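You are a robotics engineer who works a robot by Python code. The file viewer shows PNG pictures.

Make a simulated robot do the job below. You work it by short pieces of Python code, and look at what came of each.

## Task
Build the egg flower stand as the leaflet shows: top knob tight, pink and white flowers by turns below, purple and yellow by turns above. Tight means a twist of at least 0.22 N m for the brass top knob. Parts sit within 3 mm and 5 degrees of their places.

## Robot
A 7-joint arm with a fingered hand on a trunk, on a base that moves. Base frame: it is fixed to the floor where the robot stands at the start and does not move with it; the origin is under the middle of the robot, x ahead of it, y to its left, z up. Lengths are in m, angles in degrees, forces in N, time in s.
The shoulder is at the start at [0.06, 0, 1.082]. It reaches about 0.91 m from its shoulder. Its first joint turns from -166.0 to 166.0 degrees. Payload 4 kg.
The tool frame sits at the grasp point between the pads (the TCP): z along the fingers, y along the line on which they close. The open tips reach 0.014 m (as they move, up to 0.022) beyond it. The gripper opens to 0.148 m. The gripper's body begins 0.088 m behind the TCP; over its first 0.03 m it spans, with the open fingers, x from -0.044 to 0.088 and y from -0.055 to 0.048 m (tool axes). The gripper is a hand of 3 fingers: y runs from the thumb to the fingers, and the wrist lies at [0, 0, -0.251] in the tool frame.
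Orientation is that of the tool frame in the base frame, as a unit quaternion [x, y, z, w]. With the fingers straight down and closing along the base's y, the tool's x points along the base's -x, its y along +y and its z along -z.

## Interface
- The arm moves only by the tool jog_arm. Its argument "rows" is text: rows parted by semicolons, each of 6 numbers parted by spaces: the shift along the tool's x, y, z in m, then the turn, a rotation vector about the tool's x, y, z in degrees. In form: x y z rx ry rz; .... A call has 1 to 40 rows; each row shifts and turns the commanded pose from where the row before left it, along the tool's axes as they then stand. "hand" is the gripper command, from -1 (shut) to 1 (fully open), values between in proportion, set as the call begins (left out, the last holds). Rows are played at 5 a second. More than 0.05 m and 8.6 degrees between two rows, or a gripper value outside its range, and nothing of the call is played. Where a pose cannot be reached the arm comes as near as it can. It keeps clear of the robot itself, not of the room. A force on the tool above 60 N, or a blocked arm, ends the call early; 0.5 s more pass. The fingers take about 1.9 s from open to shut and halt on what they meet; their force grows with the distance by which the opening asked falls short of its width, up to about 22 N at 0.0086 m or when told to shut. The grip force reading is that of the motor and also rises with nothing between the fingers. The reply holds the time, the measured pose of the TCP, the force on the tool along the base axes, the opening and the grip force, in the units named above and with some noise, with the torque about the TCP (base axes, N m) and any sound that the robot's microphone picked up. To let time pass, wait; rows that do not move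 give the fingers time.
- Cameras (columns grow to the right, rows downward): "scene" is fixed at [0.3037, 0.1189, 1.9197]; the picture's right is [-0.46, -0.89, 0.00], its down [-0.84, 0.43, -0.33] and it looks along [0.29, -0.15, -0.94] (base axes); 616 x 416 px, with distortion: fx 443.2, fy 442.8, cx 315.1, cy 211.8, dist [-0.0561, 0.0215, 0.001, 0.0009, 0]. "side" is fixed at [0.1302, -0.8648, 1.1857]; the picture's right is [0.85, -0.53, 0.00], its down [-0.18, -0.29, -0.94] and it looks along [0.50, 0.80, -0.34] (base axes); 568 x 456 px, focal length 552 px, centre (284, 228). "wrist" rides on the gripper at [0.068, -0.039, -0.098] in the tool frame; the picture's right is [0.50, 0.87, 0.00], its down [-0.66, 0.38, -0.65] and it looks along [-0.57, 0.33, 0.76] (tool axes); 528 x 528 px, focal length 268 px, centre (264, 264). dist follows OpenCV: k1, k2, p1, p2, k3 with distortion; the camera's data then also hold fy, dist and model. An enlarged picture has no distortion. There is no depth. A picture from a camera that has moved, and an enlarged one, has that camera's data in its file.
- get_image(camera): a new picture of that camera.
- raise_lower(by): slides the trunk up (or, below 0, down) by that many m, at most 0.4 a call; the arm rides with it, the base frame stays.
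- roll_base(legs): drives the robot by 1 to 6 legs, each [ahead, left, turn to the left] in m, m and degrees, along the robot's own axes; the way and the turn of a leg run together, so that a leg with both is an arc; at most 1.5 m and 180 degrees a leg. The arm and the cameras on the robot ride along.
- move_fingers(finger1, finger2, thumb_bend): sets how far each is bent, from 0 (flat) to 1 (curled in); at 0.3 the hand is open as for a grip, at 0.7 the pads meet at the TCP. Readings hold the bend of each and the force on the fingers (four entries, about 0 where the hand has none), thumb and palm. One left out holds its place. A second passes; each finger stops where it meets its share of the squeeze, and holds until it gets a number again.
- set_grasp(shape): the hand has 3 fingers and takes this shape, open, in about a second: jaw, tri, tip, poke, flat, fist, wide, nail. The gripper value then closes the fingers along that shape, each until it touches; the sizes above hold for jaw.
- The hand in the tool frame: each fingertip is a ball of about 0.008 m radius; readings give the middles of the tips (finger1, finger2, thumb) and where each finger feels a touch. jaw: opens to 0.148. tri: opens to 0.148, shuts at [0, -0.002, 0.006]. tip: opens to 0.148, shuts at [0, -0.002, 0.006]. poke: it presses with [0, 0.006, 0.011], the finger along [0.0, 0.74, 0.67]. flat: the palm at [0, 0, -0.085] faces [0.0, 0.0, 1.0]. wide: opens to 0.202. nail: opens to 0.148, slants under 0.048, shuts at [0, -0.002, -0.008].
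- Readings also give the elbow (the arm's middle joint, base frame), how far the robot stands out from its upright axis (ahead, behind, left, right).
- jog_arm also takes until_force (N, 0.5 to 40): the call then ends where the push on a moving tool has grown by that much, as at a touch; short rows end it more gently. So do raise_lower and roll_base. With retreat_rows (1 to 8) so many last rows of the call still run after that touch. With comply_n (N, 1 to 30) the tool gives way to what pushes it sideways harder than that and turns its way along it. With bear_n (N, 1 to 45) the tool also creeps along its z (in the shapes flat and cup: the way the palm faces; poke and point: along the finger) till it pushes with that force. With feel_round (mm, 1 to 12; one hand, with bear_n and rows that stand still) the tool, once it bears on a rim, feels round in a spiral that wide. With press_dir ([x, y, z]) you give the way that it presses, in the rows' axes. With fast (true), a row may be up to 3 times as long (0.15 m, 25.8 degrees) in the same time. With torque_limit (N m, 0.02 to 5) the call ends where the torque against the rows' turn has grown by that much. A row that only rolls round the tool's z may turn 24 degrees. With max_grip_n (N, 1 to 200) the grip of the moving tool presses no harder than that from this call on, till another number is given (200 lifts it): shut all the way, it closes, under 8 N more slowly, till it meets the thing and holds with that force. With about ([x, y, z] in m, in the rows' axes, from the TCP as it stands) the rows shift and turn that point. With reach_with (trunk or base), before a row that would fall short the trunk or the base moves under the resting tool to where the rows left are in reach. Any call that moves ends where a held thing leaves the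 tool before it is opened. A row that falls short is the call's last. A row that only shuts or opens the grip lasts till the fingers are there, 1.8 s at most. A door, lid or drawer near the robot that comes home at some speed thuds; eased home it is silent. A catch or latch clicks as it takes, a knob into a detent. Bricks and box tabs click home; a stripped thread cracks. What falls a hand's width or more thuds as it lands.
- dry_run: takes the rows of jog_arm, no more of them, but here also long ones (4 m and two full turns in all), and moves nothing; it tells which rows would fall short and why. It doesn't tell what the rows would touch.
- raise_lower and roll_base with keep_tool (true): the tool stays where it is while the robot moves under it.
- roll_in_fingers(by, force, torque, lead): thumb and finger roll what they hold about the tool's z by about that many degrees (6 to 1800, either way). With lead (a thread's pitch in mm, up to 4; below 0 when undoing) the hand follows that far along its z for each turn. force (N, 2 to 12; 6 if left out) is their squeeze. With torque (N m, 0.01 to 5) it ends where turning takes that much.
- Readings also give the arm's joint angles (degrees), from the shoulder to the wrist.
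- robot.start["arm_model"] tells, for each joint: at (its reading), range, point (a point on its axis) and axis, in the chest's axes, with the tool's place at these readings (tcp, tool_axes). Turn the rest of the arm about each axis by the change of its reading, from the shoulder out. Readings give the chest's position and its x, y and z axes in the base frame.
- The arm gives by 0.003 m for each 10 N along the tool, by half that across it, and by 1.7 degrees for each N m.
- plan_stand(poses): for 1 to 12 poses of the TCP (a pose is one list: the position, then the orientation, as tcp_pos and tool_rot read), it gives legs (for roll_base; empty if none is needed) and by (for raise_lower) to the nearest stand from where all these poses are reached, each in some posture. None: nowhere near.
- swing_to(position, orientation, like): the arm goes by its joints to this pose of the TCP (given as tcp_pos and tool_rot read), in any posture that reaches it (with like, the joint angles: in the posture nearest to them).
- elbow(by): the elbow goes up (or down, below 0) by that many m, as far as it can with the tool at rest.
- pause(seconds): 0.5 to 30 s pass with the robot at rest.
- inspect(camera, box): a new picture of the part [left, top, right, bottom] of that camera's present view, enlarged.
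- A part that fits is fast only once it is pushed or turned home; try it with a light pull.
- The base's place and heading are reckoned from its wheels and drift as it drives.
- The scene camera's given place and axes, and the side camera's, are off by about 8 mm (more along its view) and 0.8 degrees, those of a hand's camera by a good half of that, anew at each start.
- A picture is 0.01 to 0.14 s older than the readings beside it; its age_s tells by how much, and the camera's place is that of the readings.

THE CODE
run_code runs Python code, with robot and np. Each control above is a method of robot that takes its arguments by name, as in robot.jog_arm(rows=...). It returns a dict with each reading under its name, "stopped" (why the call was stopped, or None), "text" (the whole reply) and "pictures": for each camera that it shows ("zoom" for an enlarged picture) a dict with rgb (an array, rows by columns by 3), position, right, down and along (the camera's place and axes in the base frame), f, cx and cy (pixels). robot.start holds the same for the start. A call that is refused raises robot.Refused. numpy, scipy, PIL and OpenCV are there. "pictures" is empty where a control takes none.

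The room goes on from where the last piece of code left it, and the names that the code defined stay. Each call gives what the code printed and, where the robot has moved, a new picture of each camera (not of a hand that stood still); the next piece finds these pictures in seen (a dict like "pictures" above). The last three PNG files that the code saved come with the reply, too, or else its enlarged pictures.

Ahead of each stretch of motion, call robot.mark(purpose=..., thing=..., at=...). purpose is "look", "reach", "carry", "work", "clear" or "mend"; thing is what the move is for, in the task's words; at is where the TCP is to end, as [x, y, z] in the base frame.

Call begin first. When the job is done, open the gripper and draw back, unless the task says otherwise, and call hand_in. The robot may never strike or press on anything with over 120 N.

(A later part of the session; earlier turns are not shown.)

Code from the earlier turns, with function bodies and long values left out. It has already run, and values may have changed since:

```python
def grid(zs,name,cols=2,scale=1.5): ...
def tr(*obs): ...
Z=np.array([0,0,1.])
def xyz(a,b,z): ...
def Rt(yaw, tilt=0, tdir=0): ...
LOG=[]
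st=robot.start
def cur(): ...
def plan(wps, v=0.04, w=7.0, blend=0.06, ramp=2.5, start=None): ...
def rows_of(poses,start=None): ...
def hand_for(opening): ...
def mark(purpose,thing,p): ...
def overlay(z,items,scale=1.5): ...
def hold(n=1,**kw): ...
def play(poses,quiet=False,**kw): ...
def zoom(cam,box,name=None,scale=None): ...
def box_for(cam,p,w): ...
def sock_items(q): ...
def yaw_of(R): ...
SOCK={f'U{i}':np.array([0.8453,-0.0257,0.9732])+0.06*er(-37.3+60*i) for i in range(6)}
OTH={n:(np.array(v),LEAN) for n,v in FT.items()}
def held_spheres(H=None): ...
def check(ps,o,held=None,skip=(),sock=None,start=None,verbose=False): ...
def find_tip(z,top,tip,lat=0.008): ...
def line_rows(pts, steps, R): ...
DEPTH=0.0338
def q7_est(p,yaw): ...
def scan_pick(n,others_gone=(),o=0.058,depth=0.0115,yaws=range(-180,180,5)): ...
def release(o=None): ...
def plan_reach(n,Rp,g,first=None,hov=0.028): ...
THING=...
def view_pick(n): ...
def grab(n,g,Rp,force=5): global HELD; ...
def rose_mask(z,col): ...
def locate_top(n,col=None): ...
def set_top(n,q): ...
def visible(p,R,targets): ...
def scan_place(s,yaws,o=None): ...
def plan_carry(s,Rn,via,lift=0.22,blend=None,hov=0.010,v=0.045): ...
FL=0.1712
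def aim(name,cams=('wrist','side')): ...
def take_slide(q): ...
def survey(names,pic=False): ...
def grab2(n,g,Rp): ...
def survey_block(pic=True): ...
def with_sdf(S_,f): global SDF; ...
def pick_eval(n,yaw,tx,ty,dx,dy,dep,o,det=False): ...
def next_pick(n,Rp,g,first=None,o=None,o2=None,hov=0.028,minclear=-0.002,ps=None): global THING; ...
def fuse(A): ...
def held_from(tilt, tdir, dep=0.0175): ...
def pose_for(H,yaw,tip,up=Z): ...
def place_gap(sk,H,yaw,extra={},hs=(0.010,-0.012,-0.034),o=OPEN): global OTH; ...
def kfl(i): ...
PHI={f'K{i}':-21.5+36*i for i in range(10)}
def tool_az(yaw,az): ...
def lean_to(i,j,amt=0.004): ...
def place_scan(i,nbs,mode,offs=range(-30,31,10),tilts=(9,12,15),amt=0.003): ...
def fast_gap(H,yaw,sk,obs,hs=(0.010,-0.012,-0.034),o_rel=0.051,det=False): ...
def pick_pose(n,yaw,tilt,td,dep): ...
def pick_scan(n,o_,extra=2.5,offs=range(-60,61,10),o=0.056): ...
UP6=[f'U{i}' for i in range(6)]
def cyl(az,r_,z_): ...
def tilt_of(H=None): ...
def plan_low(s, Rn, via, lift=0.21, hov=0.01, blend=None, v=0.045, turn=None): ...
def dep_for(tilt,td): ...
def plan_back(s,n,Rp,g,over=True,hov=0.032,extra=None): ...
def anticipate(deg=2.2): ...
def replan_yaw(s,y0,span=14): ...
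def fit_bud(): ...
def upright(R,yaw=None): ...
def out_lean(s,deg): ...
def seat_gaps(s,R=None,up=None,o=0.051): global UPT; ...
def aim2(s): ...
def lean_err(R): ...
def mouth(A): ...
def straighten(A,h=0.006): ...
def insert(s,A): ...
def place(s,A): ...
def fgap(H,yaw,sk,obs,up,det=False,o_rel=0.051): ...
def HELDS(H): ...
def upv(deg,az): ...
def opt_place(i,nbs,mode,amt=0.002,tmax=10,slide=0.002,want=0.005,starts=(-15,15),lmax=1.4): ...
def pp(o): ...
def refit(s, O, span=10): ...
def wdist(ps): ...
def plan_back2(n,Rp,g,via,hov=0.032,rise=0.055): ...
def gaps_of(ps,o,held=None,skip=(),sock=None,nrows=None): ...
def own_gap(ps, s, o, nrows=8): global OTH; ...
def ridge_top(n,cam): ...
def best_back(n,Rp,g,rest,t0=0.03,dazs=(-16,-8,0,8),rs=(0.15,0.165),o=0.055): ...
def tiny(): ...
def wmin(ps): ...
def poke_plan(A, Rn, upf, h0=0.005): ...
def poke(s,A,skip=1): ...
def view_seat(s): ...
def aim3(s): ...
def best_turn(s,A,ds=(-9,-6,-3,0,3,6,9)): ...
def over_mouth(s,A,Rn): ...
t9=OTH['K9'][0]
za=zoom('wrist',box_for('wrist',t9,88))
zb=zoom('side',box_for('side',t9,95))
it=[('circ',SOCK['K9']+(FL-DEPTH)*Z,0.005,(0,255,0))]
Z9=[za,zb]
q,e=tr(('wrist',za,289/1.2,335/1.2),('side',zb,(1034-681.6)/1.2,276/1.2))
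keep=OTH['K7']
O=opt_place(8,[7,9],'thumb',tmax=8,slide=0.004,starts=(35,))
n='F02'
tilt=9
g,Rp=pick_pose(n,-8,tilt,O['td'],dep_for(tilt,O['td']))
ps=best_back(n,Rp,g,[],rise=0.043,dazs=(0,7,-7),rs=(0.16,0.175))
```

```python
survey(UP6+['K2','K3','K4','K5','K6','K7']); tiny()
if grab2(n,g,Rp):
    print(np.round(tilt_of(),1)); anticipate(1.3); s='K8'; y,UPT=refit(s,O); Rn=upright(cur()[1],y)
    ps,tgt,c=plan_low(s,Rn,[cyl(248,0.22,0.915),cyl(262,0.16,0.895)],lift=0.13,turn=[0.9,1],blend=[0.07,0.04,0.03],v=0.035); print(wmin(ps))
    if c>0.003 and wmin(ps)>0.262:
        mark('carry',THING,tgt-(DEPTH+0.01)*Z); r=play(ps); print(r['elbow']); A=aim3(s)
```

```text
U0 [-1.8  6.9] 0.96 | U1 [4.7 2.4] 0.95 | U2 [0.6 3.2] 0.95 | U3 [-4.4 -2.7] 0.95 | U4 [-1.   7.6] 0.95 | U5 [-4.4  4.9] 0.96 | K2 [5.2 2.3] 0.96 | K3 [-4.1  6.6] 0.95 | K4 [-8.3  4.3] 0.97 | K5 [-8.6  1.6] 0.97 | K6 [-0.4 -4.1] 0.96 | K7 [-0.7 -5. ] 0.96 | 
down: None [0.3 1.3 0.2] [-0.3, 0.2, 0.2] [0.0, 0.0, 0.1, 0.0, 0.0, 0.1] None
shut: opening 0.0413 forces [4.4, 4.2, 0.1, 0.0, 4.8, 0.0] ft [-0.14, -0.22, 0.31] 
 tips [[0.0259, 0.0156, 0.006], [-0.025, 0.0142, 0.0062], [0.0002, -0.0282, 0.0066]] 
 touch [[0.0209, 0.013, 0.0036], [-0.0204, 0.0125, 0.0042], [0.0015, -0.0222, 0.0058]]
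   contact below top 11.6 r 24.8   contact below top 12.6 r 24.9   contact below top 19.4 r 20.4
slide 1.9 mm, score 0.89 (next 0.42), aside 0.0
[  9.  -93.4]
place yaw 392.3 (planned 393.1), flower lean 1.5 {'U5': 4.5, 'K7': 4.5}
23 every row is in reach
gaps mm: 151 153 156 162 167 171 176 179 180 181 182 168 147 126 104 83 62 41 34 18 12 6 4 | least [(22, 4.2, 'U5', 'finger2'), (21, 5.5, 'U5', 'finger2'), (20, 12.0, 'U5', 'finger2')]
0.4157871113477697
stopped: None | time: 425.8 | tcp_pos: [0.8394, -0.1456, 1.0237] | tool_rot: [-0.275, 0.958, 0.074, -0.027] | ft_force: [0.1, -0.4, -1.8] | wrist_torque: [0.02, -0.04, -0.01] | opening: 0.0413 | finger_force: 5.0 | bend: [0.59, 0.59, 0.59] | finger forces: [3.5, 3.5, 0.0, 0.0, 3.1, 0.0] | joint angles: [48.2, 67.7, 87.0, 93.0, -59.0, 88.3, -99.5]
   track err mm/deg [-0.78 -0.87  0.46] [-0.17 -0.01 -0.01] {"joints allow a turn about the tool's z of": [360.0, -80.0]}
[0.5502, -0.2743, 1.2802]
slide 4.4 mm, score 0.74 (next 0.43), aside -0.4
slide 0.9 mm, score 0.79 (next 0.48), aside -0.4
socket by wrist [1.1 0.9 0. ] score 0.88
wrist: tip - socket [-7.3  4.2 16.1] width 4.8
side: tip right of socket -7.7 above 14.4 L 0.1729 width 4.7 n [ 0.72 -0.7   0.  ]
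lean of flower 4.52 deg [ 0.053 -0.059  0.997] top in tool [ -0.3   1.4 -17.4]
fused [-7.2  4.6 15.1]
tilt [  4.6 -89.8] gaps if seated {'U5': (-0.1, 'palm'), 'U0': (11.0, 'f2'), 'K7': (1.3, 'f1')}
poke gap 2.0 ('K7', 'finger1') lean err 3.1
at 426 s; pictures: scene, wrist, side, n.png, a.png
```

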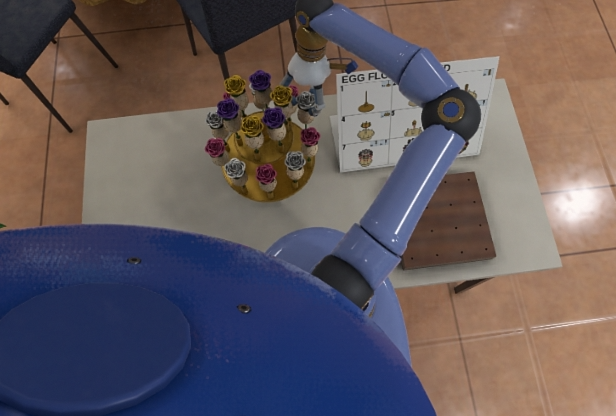

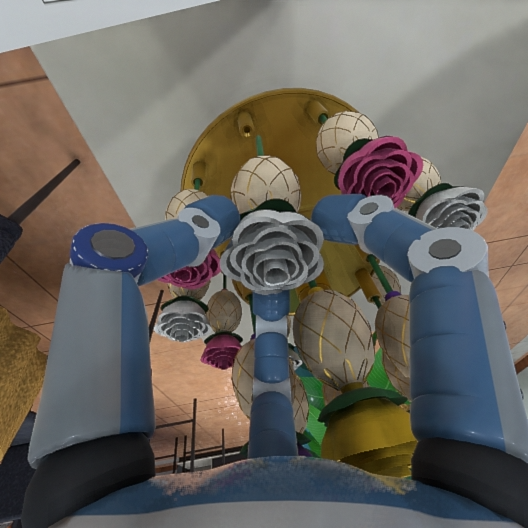

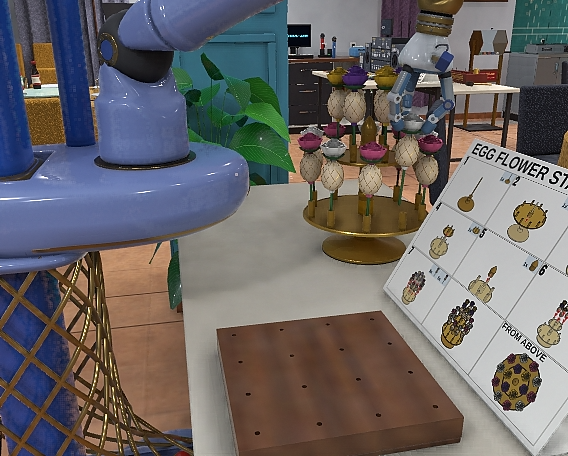

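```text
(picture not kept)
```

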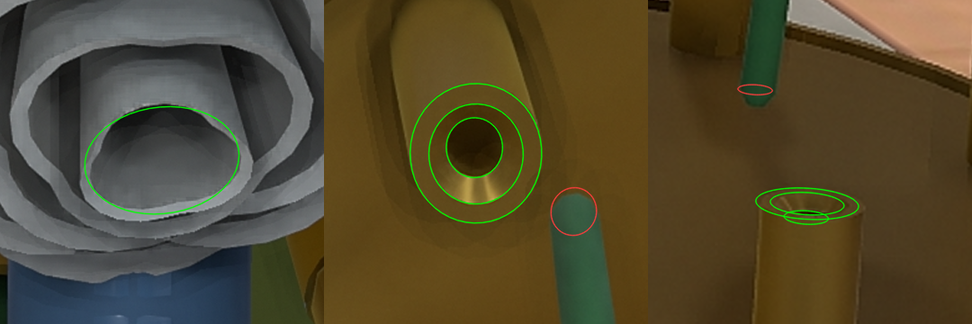

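```python
Rn=best_turn(s,A,ds=(-4,-2,0,2,4,6)); A=over_mouth(s,A,Rn); print(st['touch'],st['finger forces'])
```

```text
[(-4, 0.1, 'K7'), (-2, 1.0, 'K7'), (0, 2.0, 'K7'), (2, 3.1, 'K7'), (4, 3.6, 'U5'), (6, 1.8, 'U5')]
gaps mm: 6 8 11 12 | least [(0, 5.5, 'U5', 'finger2'), (1, 8.0, 'U5', 'finger2'), (2, 10.8, 'U5', 'finger2')]
slide -0.4 mm, score 0.81 (next 0.44), aside 0.0
slide 0.4 mm, score 0.81 (next 0.46), aside -0.4
socket by wrist [0.4 0.5 0. ] score 0.72
wrist: tip - socket [0.2 0.3 4.5] width 4.9
side: tip right of socket 0.2 above 3.7 L 0.1720 width 4.8 n [ 0.71 -0.7   0.  ]
lean of flower 4.83 deg [ 0.06  -0.059  0.996] top in tool [ -0.5   1.1 -17.4]
fused [0.2 0.4 4. ]
tilt [  4.4 -87.2] gaps if seated {'U5': (-1.1, 'palm'), 'U0': (11.2, 'f2'), 'K7': (1.7, 'f1')}
poke gap 2.8 ('K7', 'finger1') lean err 3.4
[[0.0188, 0.0118, 0.0046], [-0.019, 0.0121, 0.0046], [-0.0004, -0.0205, 0.0048]] [3.6, 3.5, 0.0, 0.1, 3.2, 0.0]
at 427 s; pictures: scene, wrist, side, a.png
```

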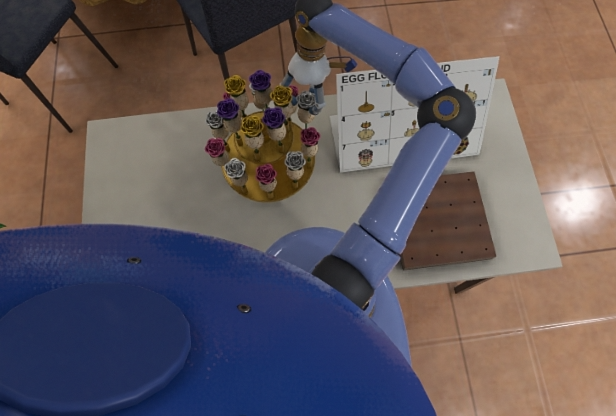

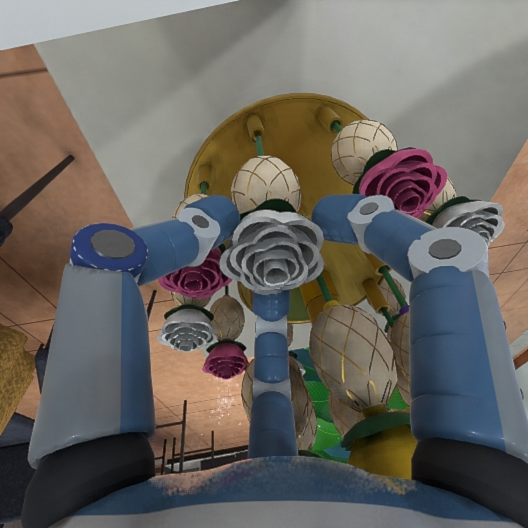

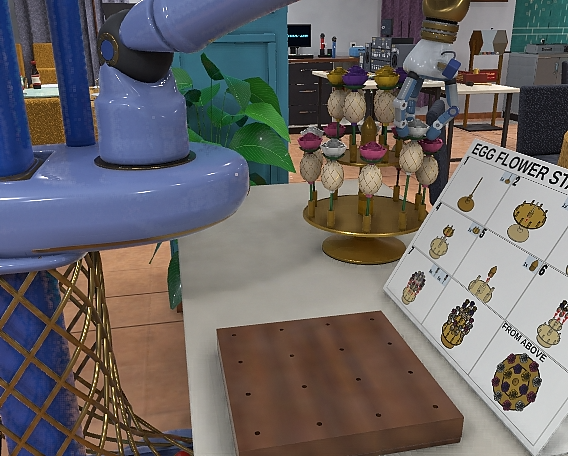

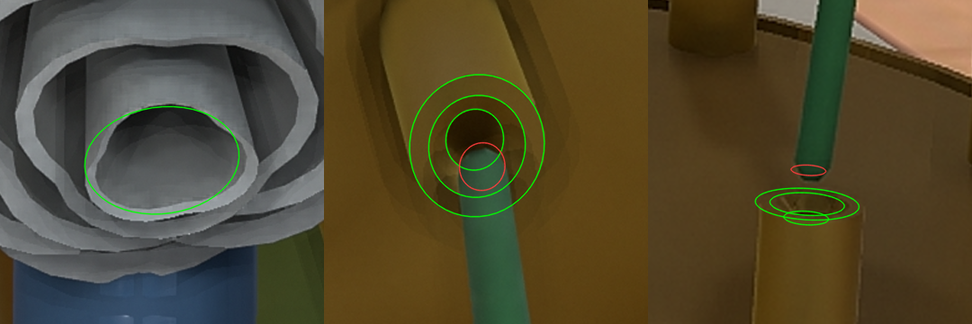

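```python
ok=poke(s,A); print(ok); view_seat(s)
```

```text
poke: stopped in row 13: the force on the tool changed by as much  | depth 33.8 ft [0.2, 0.5, -1.0] opening 0.0422 [3.9, 3.9, 0.0, 0.1, 3.2, 0.0] [[0.0187, 0.013, 0.0032], [-0.0189, 0.0132, 0.0025], [0.0003, -0.0198, 0.0045]] []
True
at 430 s; pictures: scene, wrist, side, g.png
```

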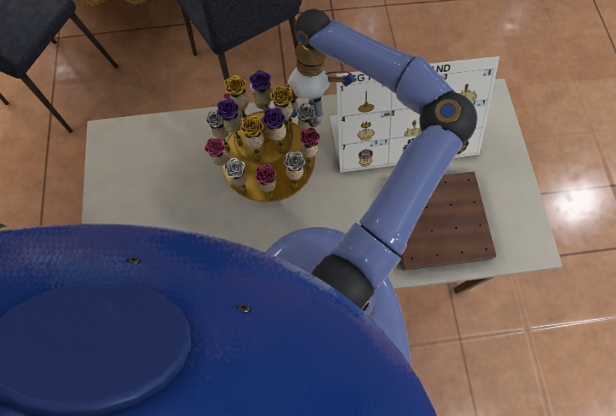

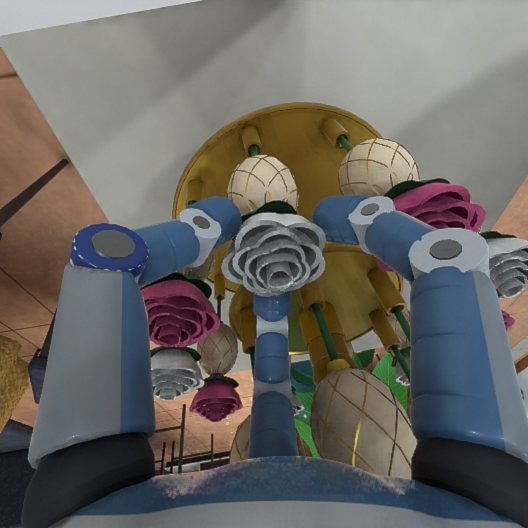

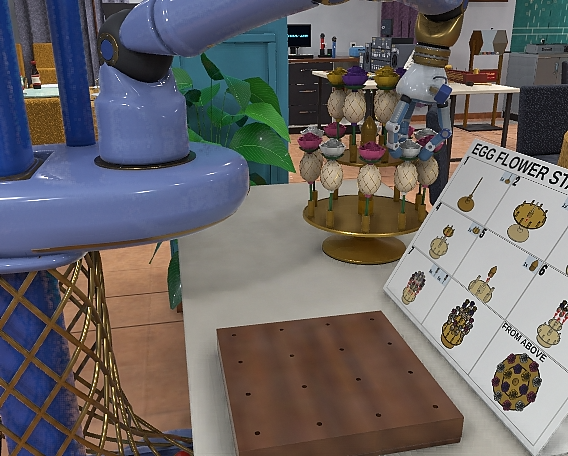

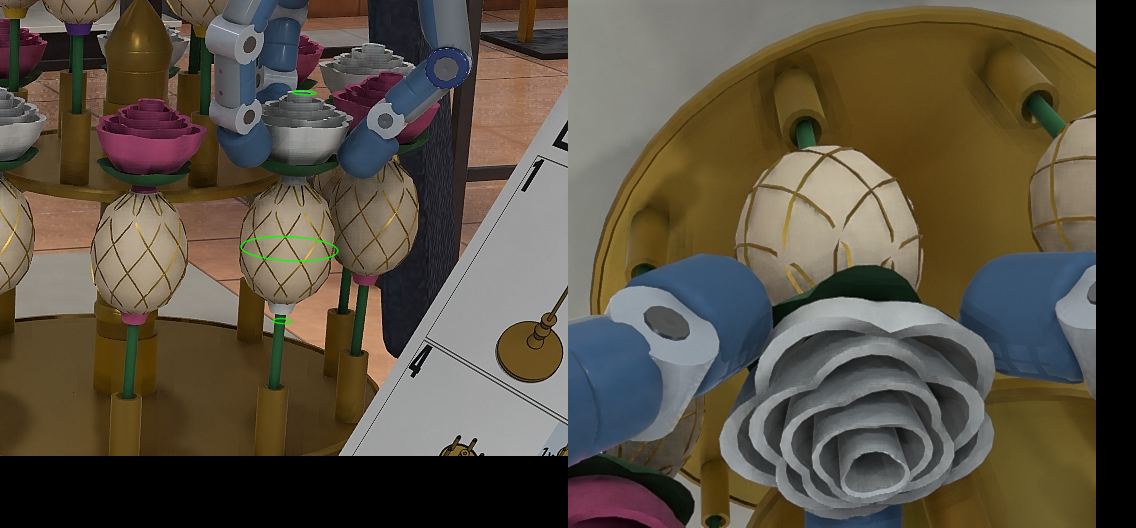

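```python
p,R=cur(); best=None
for daz in (-8,0,8,16):
    for r_ in (0.15,0.165):
        W=[(p+0.046*UPT,R),(cyl(PHI[s]+daz,r_,p[2]+0.06),R),(cyl(PHI[s]-6,0.225,1.115),R)]
        ps=plan(W,v=0.04,w=8,blend=[0.02,0.04],ramp=3); G=gaps_of(ps,0.052,skip=(s,)); Go=own_gap(ps,s,0.052,nrows=5)
        sc=G[1:].min()+np.minimum(G[1:],0.012).mean()+2*min(0,Go.min())
        if best is None or sc>best[0]: best=(sc,ps,daz,r_,G,Go)
ps=best[1]; print(best[2:4],np.round(best[4]*1000,1),np.round(best[5]*1000,1))
end=np.array(xyz(0.66,-0.02,1.21)); Re=Rt(yaw_of(R)-10).as_matrix()
ps2=plan([(end,Re)],v=0.035,w=6,ramp=3,start=ps[-1]); c2=check(ps2,0.148,start=ps[-1]); t=robot.dry_run(rows=rows_of(ps+ps2))['text'].split('\n')[0]; print(t); tiny()
if best[4].min()>0.0005 and c2[0]>0.01 and 'every row is in reach' in t:
    robot.mark(purpose='clear',thing=THING,at=[round(float(x),4) for x in ps2[-1][0]])
    r=hold(1,hand=hand_for(0.052),quiet=True); print(r['opening'],r['finger forces'],r.get('touch'))
    if r['opening']>0.048:
        r=play(ps,quiet=True); print(r['stopped'])
        r=play(plan([(end,Re)],v=0.035,w=6,ramp=3),hand=1.0); print(r['text'])
```

```text
(16, 0.165) [ 5.8  4.2  7.  21.4 28.  36.3 62.8 82.1 91.6] [ 1.5  1.5  5.  22.9 28. ]
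gaps mm: 58 61 64 76 94 115 192 211 233 237 | least [(0, 58.4, 'U5', 'finger2'), (1, 61.4, 'U5', 'finger2'), (2, 64.1, 'U5', 'finger2')]
every row is in reach
0.0528 [0.1, 0.1, 0.0, 0.1, 0.0, 0.0] None
None
stopped: None | time: 435.9 | tcp_pos: [0.6117, -0.2456, 1.2088] | tool_rot: [-0.21, 0.978, -0.001, 0.001] | ft_force: [0.0, -0.9, 1.5] | wrist_torque: [-0.01, 0.05, -0.02] | opening: 0.1481 | finger_force: 0.1 | bend: [0.3, 0.3, 0.3] | finger forces: [0.0, 0.0, 0.0, 0.0, 0.0, 0.0] | joint angles: [103.5, 49.1, 118.6, 107.9, -42.1, 98.1, -115.8]
   track err mm/deg [ 0.62  0.82 -1.39] [-0.1  -0.09  0.21] {"joints allow a turn about the tool's z of": [330.0, -70.0]}
time: 435.9
tcp_pos: [0.6117, -0.2456, 1.2088]
tool_rot: [-0.21, 0.978, -0.001, 0.001]
ft_force: [0.0, -0.9, 1.5]
wrist_torque: [-0.01, 0.05, -0.02]
opening: 0.1481
finger_force: 0.1
shape: tip
bend: [0.3, 0.3, 0.3]
finger forces: [0.0, 0.0, 0.0, 0.0, 0.0, 0.0]
fingertips: [[0.0711, 0.0409, 0.0061], [-0.0704, 0.0411, 0.0063], [0.0011, -0.0821, 0.0058]]
joint angles: [103.5, 49.1, 118.6, 107.9, -42.1, 98.1, -115.8]
elbow: [0.2952, -0.2125, 1.3874]
joints allow a turn about the tool's z of: [330.0, -70.0]
trunk travel left (down, up): [-0.588, 0.002]
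robot x, y, heading: [0.3477, 0.0266, -20.3]
stands out: [0.412, 0.33, 0.313, 0.322]
chest position: [0.3492, 0.0271, 1.1516]
chest axes: [[0.9366, -0.3504, -0.0001], [0.3504, 0.9366, 0.0], [0.0001, 0.0, 1.0]]
at 436 s; pictures: scene, wrist, side, n.png
```

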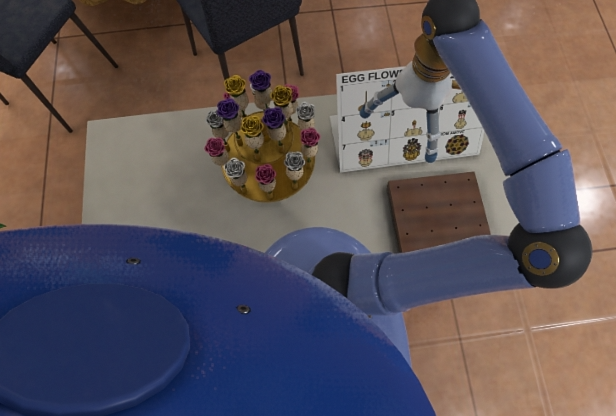

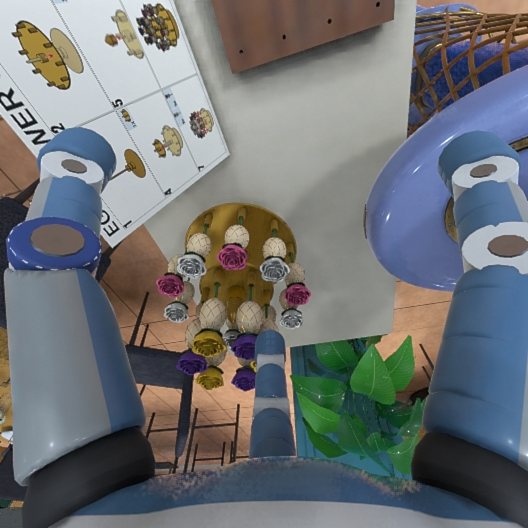

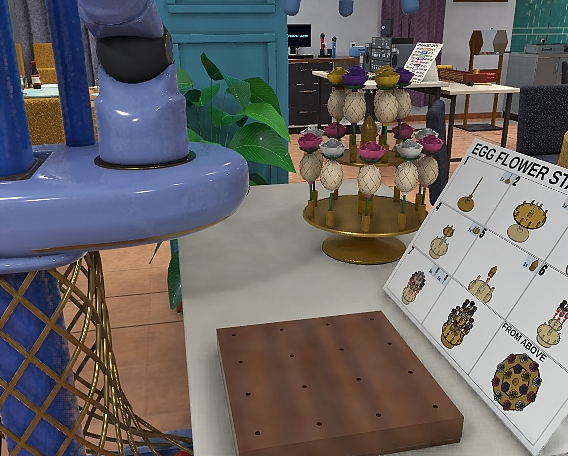

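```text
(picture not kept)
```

```python
survey(UP6+['K2','K3','K4','K5','K6','K7','K8'])
for k in sorted(OTH): 
    if k[0] in 'UK': print(k,'lean %.1f'%np.degrees(np.arccos(OTH[k][1][2])),end=' | ')
print()
zs=zoom('scene',[170,62,380,212]); zd=zoom('side',[292,56,452,184]); zd2=zoom('side',[292,140,452,268])
it=[('circ',OTH[k][0],0.005,(0,255,0)) for k in OTH if k[0] in 'UK']
grid([overlay(zd,it,1)],'f1.png',cols=1,scale=2); grid([overlay(zd2,[x for k in SOCK if k[0]=='K' for x in sock_items(SOCK[k])[:1]],1)],'f2.png',cols=1,scale=1.7); grid([zs],'f3.png',cols=1,scale=1.7)
print([ (L_['time'],l) for L_ in LOG for l in L_['text'].split('\n') if 'sound' in l.lower() or 'heard' in l.lower()])
```

```text
U0 [-1.7  7.2] 0.96 | U1 [4.8 2.5] 0.95 | U2 [0.7 3.1] 0.94 | U3 [-3.9 -1.7] 0.94 | U4 [1.3 7.9] 0.96 | U5 [-4.8  5.1] 0.98 | K2 [5.9 0.1] 0.95 | K3 [-2.9  6. ] 0.93 | K4 [-6.3  4.2] 0.98 | K5 [-5.7  1.6] 0.98 | K6 [-1.8 -3.9] 0.98 | K7 [-2.1 -3.9] 0.96 | K8 [ 4.1 -1.9] 0.98 | 
K0 lean 1.7 | K1 lean 2.2 | K2 lean 2.0 | K3 lean 2.2 | K4 lean 2.5 | K5 lean 2.0 | K6 lean 1.4 | K7 lean 1.5 | K8 lean 1.5 | K9 lean 2.5 | U0 lean 2.5 | U1 lean 1.8 | U2 lean 1.1 | U3 lean 1.4 | U4 lean 2.7 | U5 lean 2.3 | 
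[]
at 436 s; pictures: f1.png, f2.png, f3.png
```

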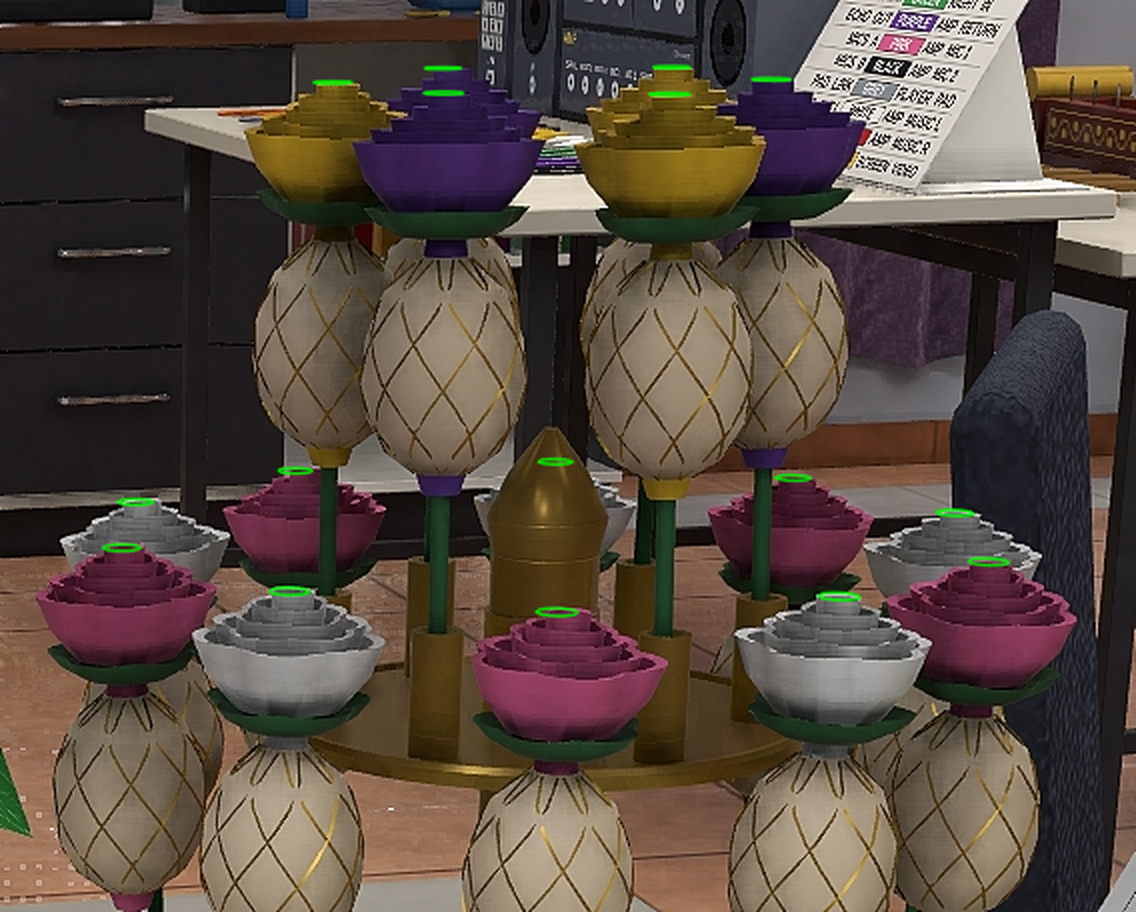

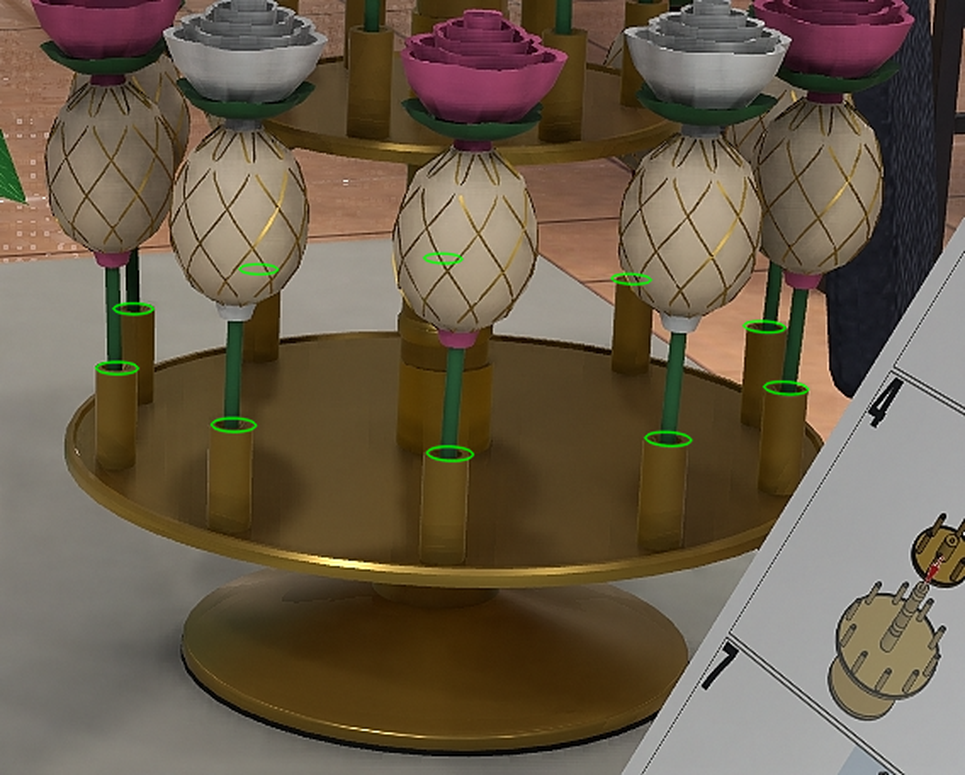

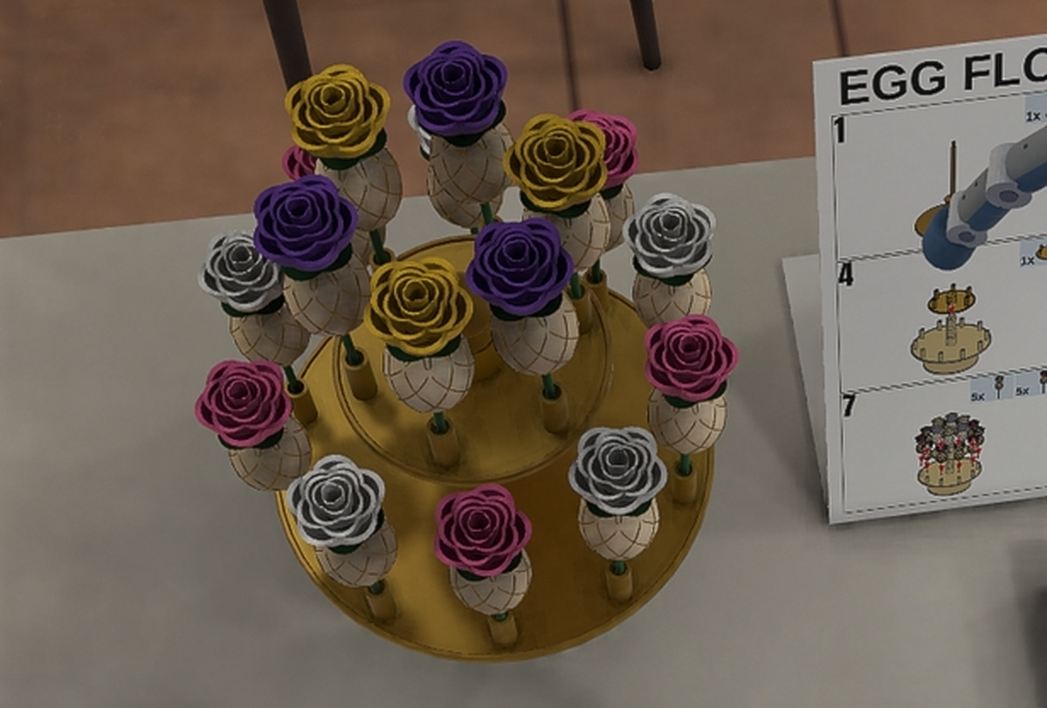

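Request:
hand_in()

```text
Handed in.
```

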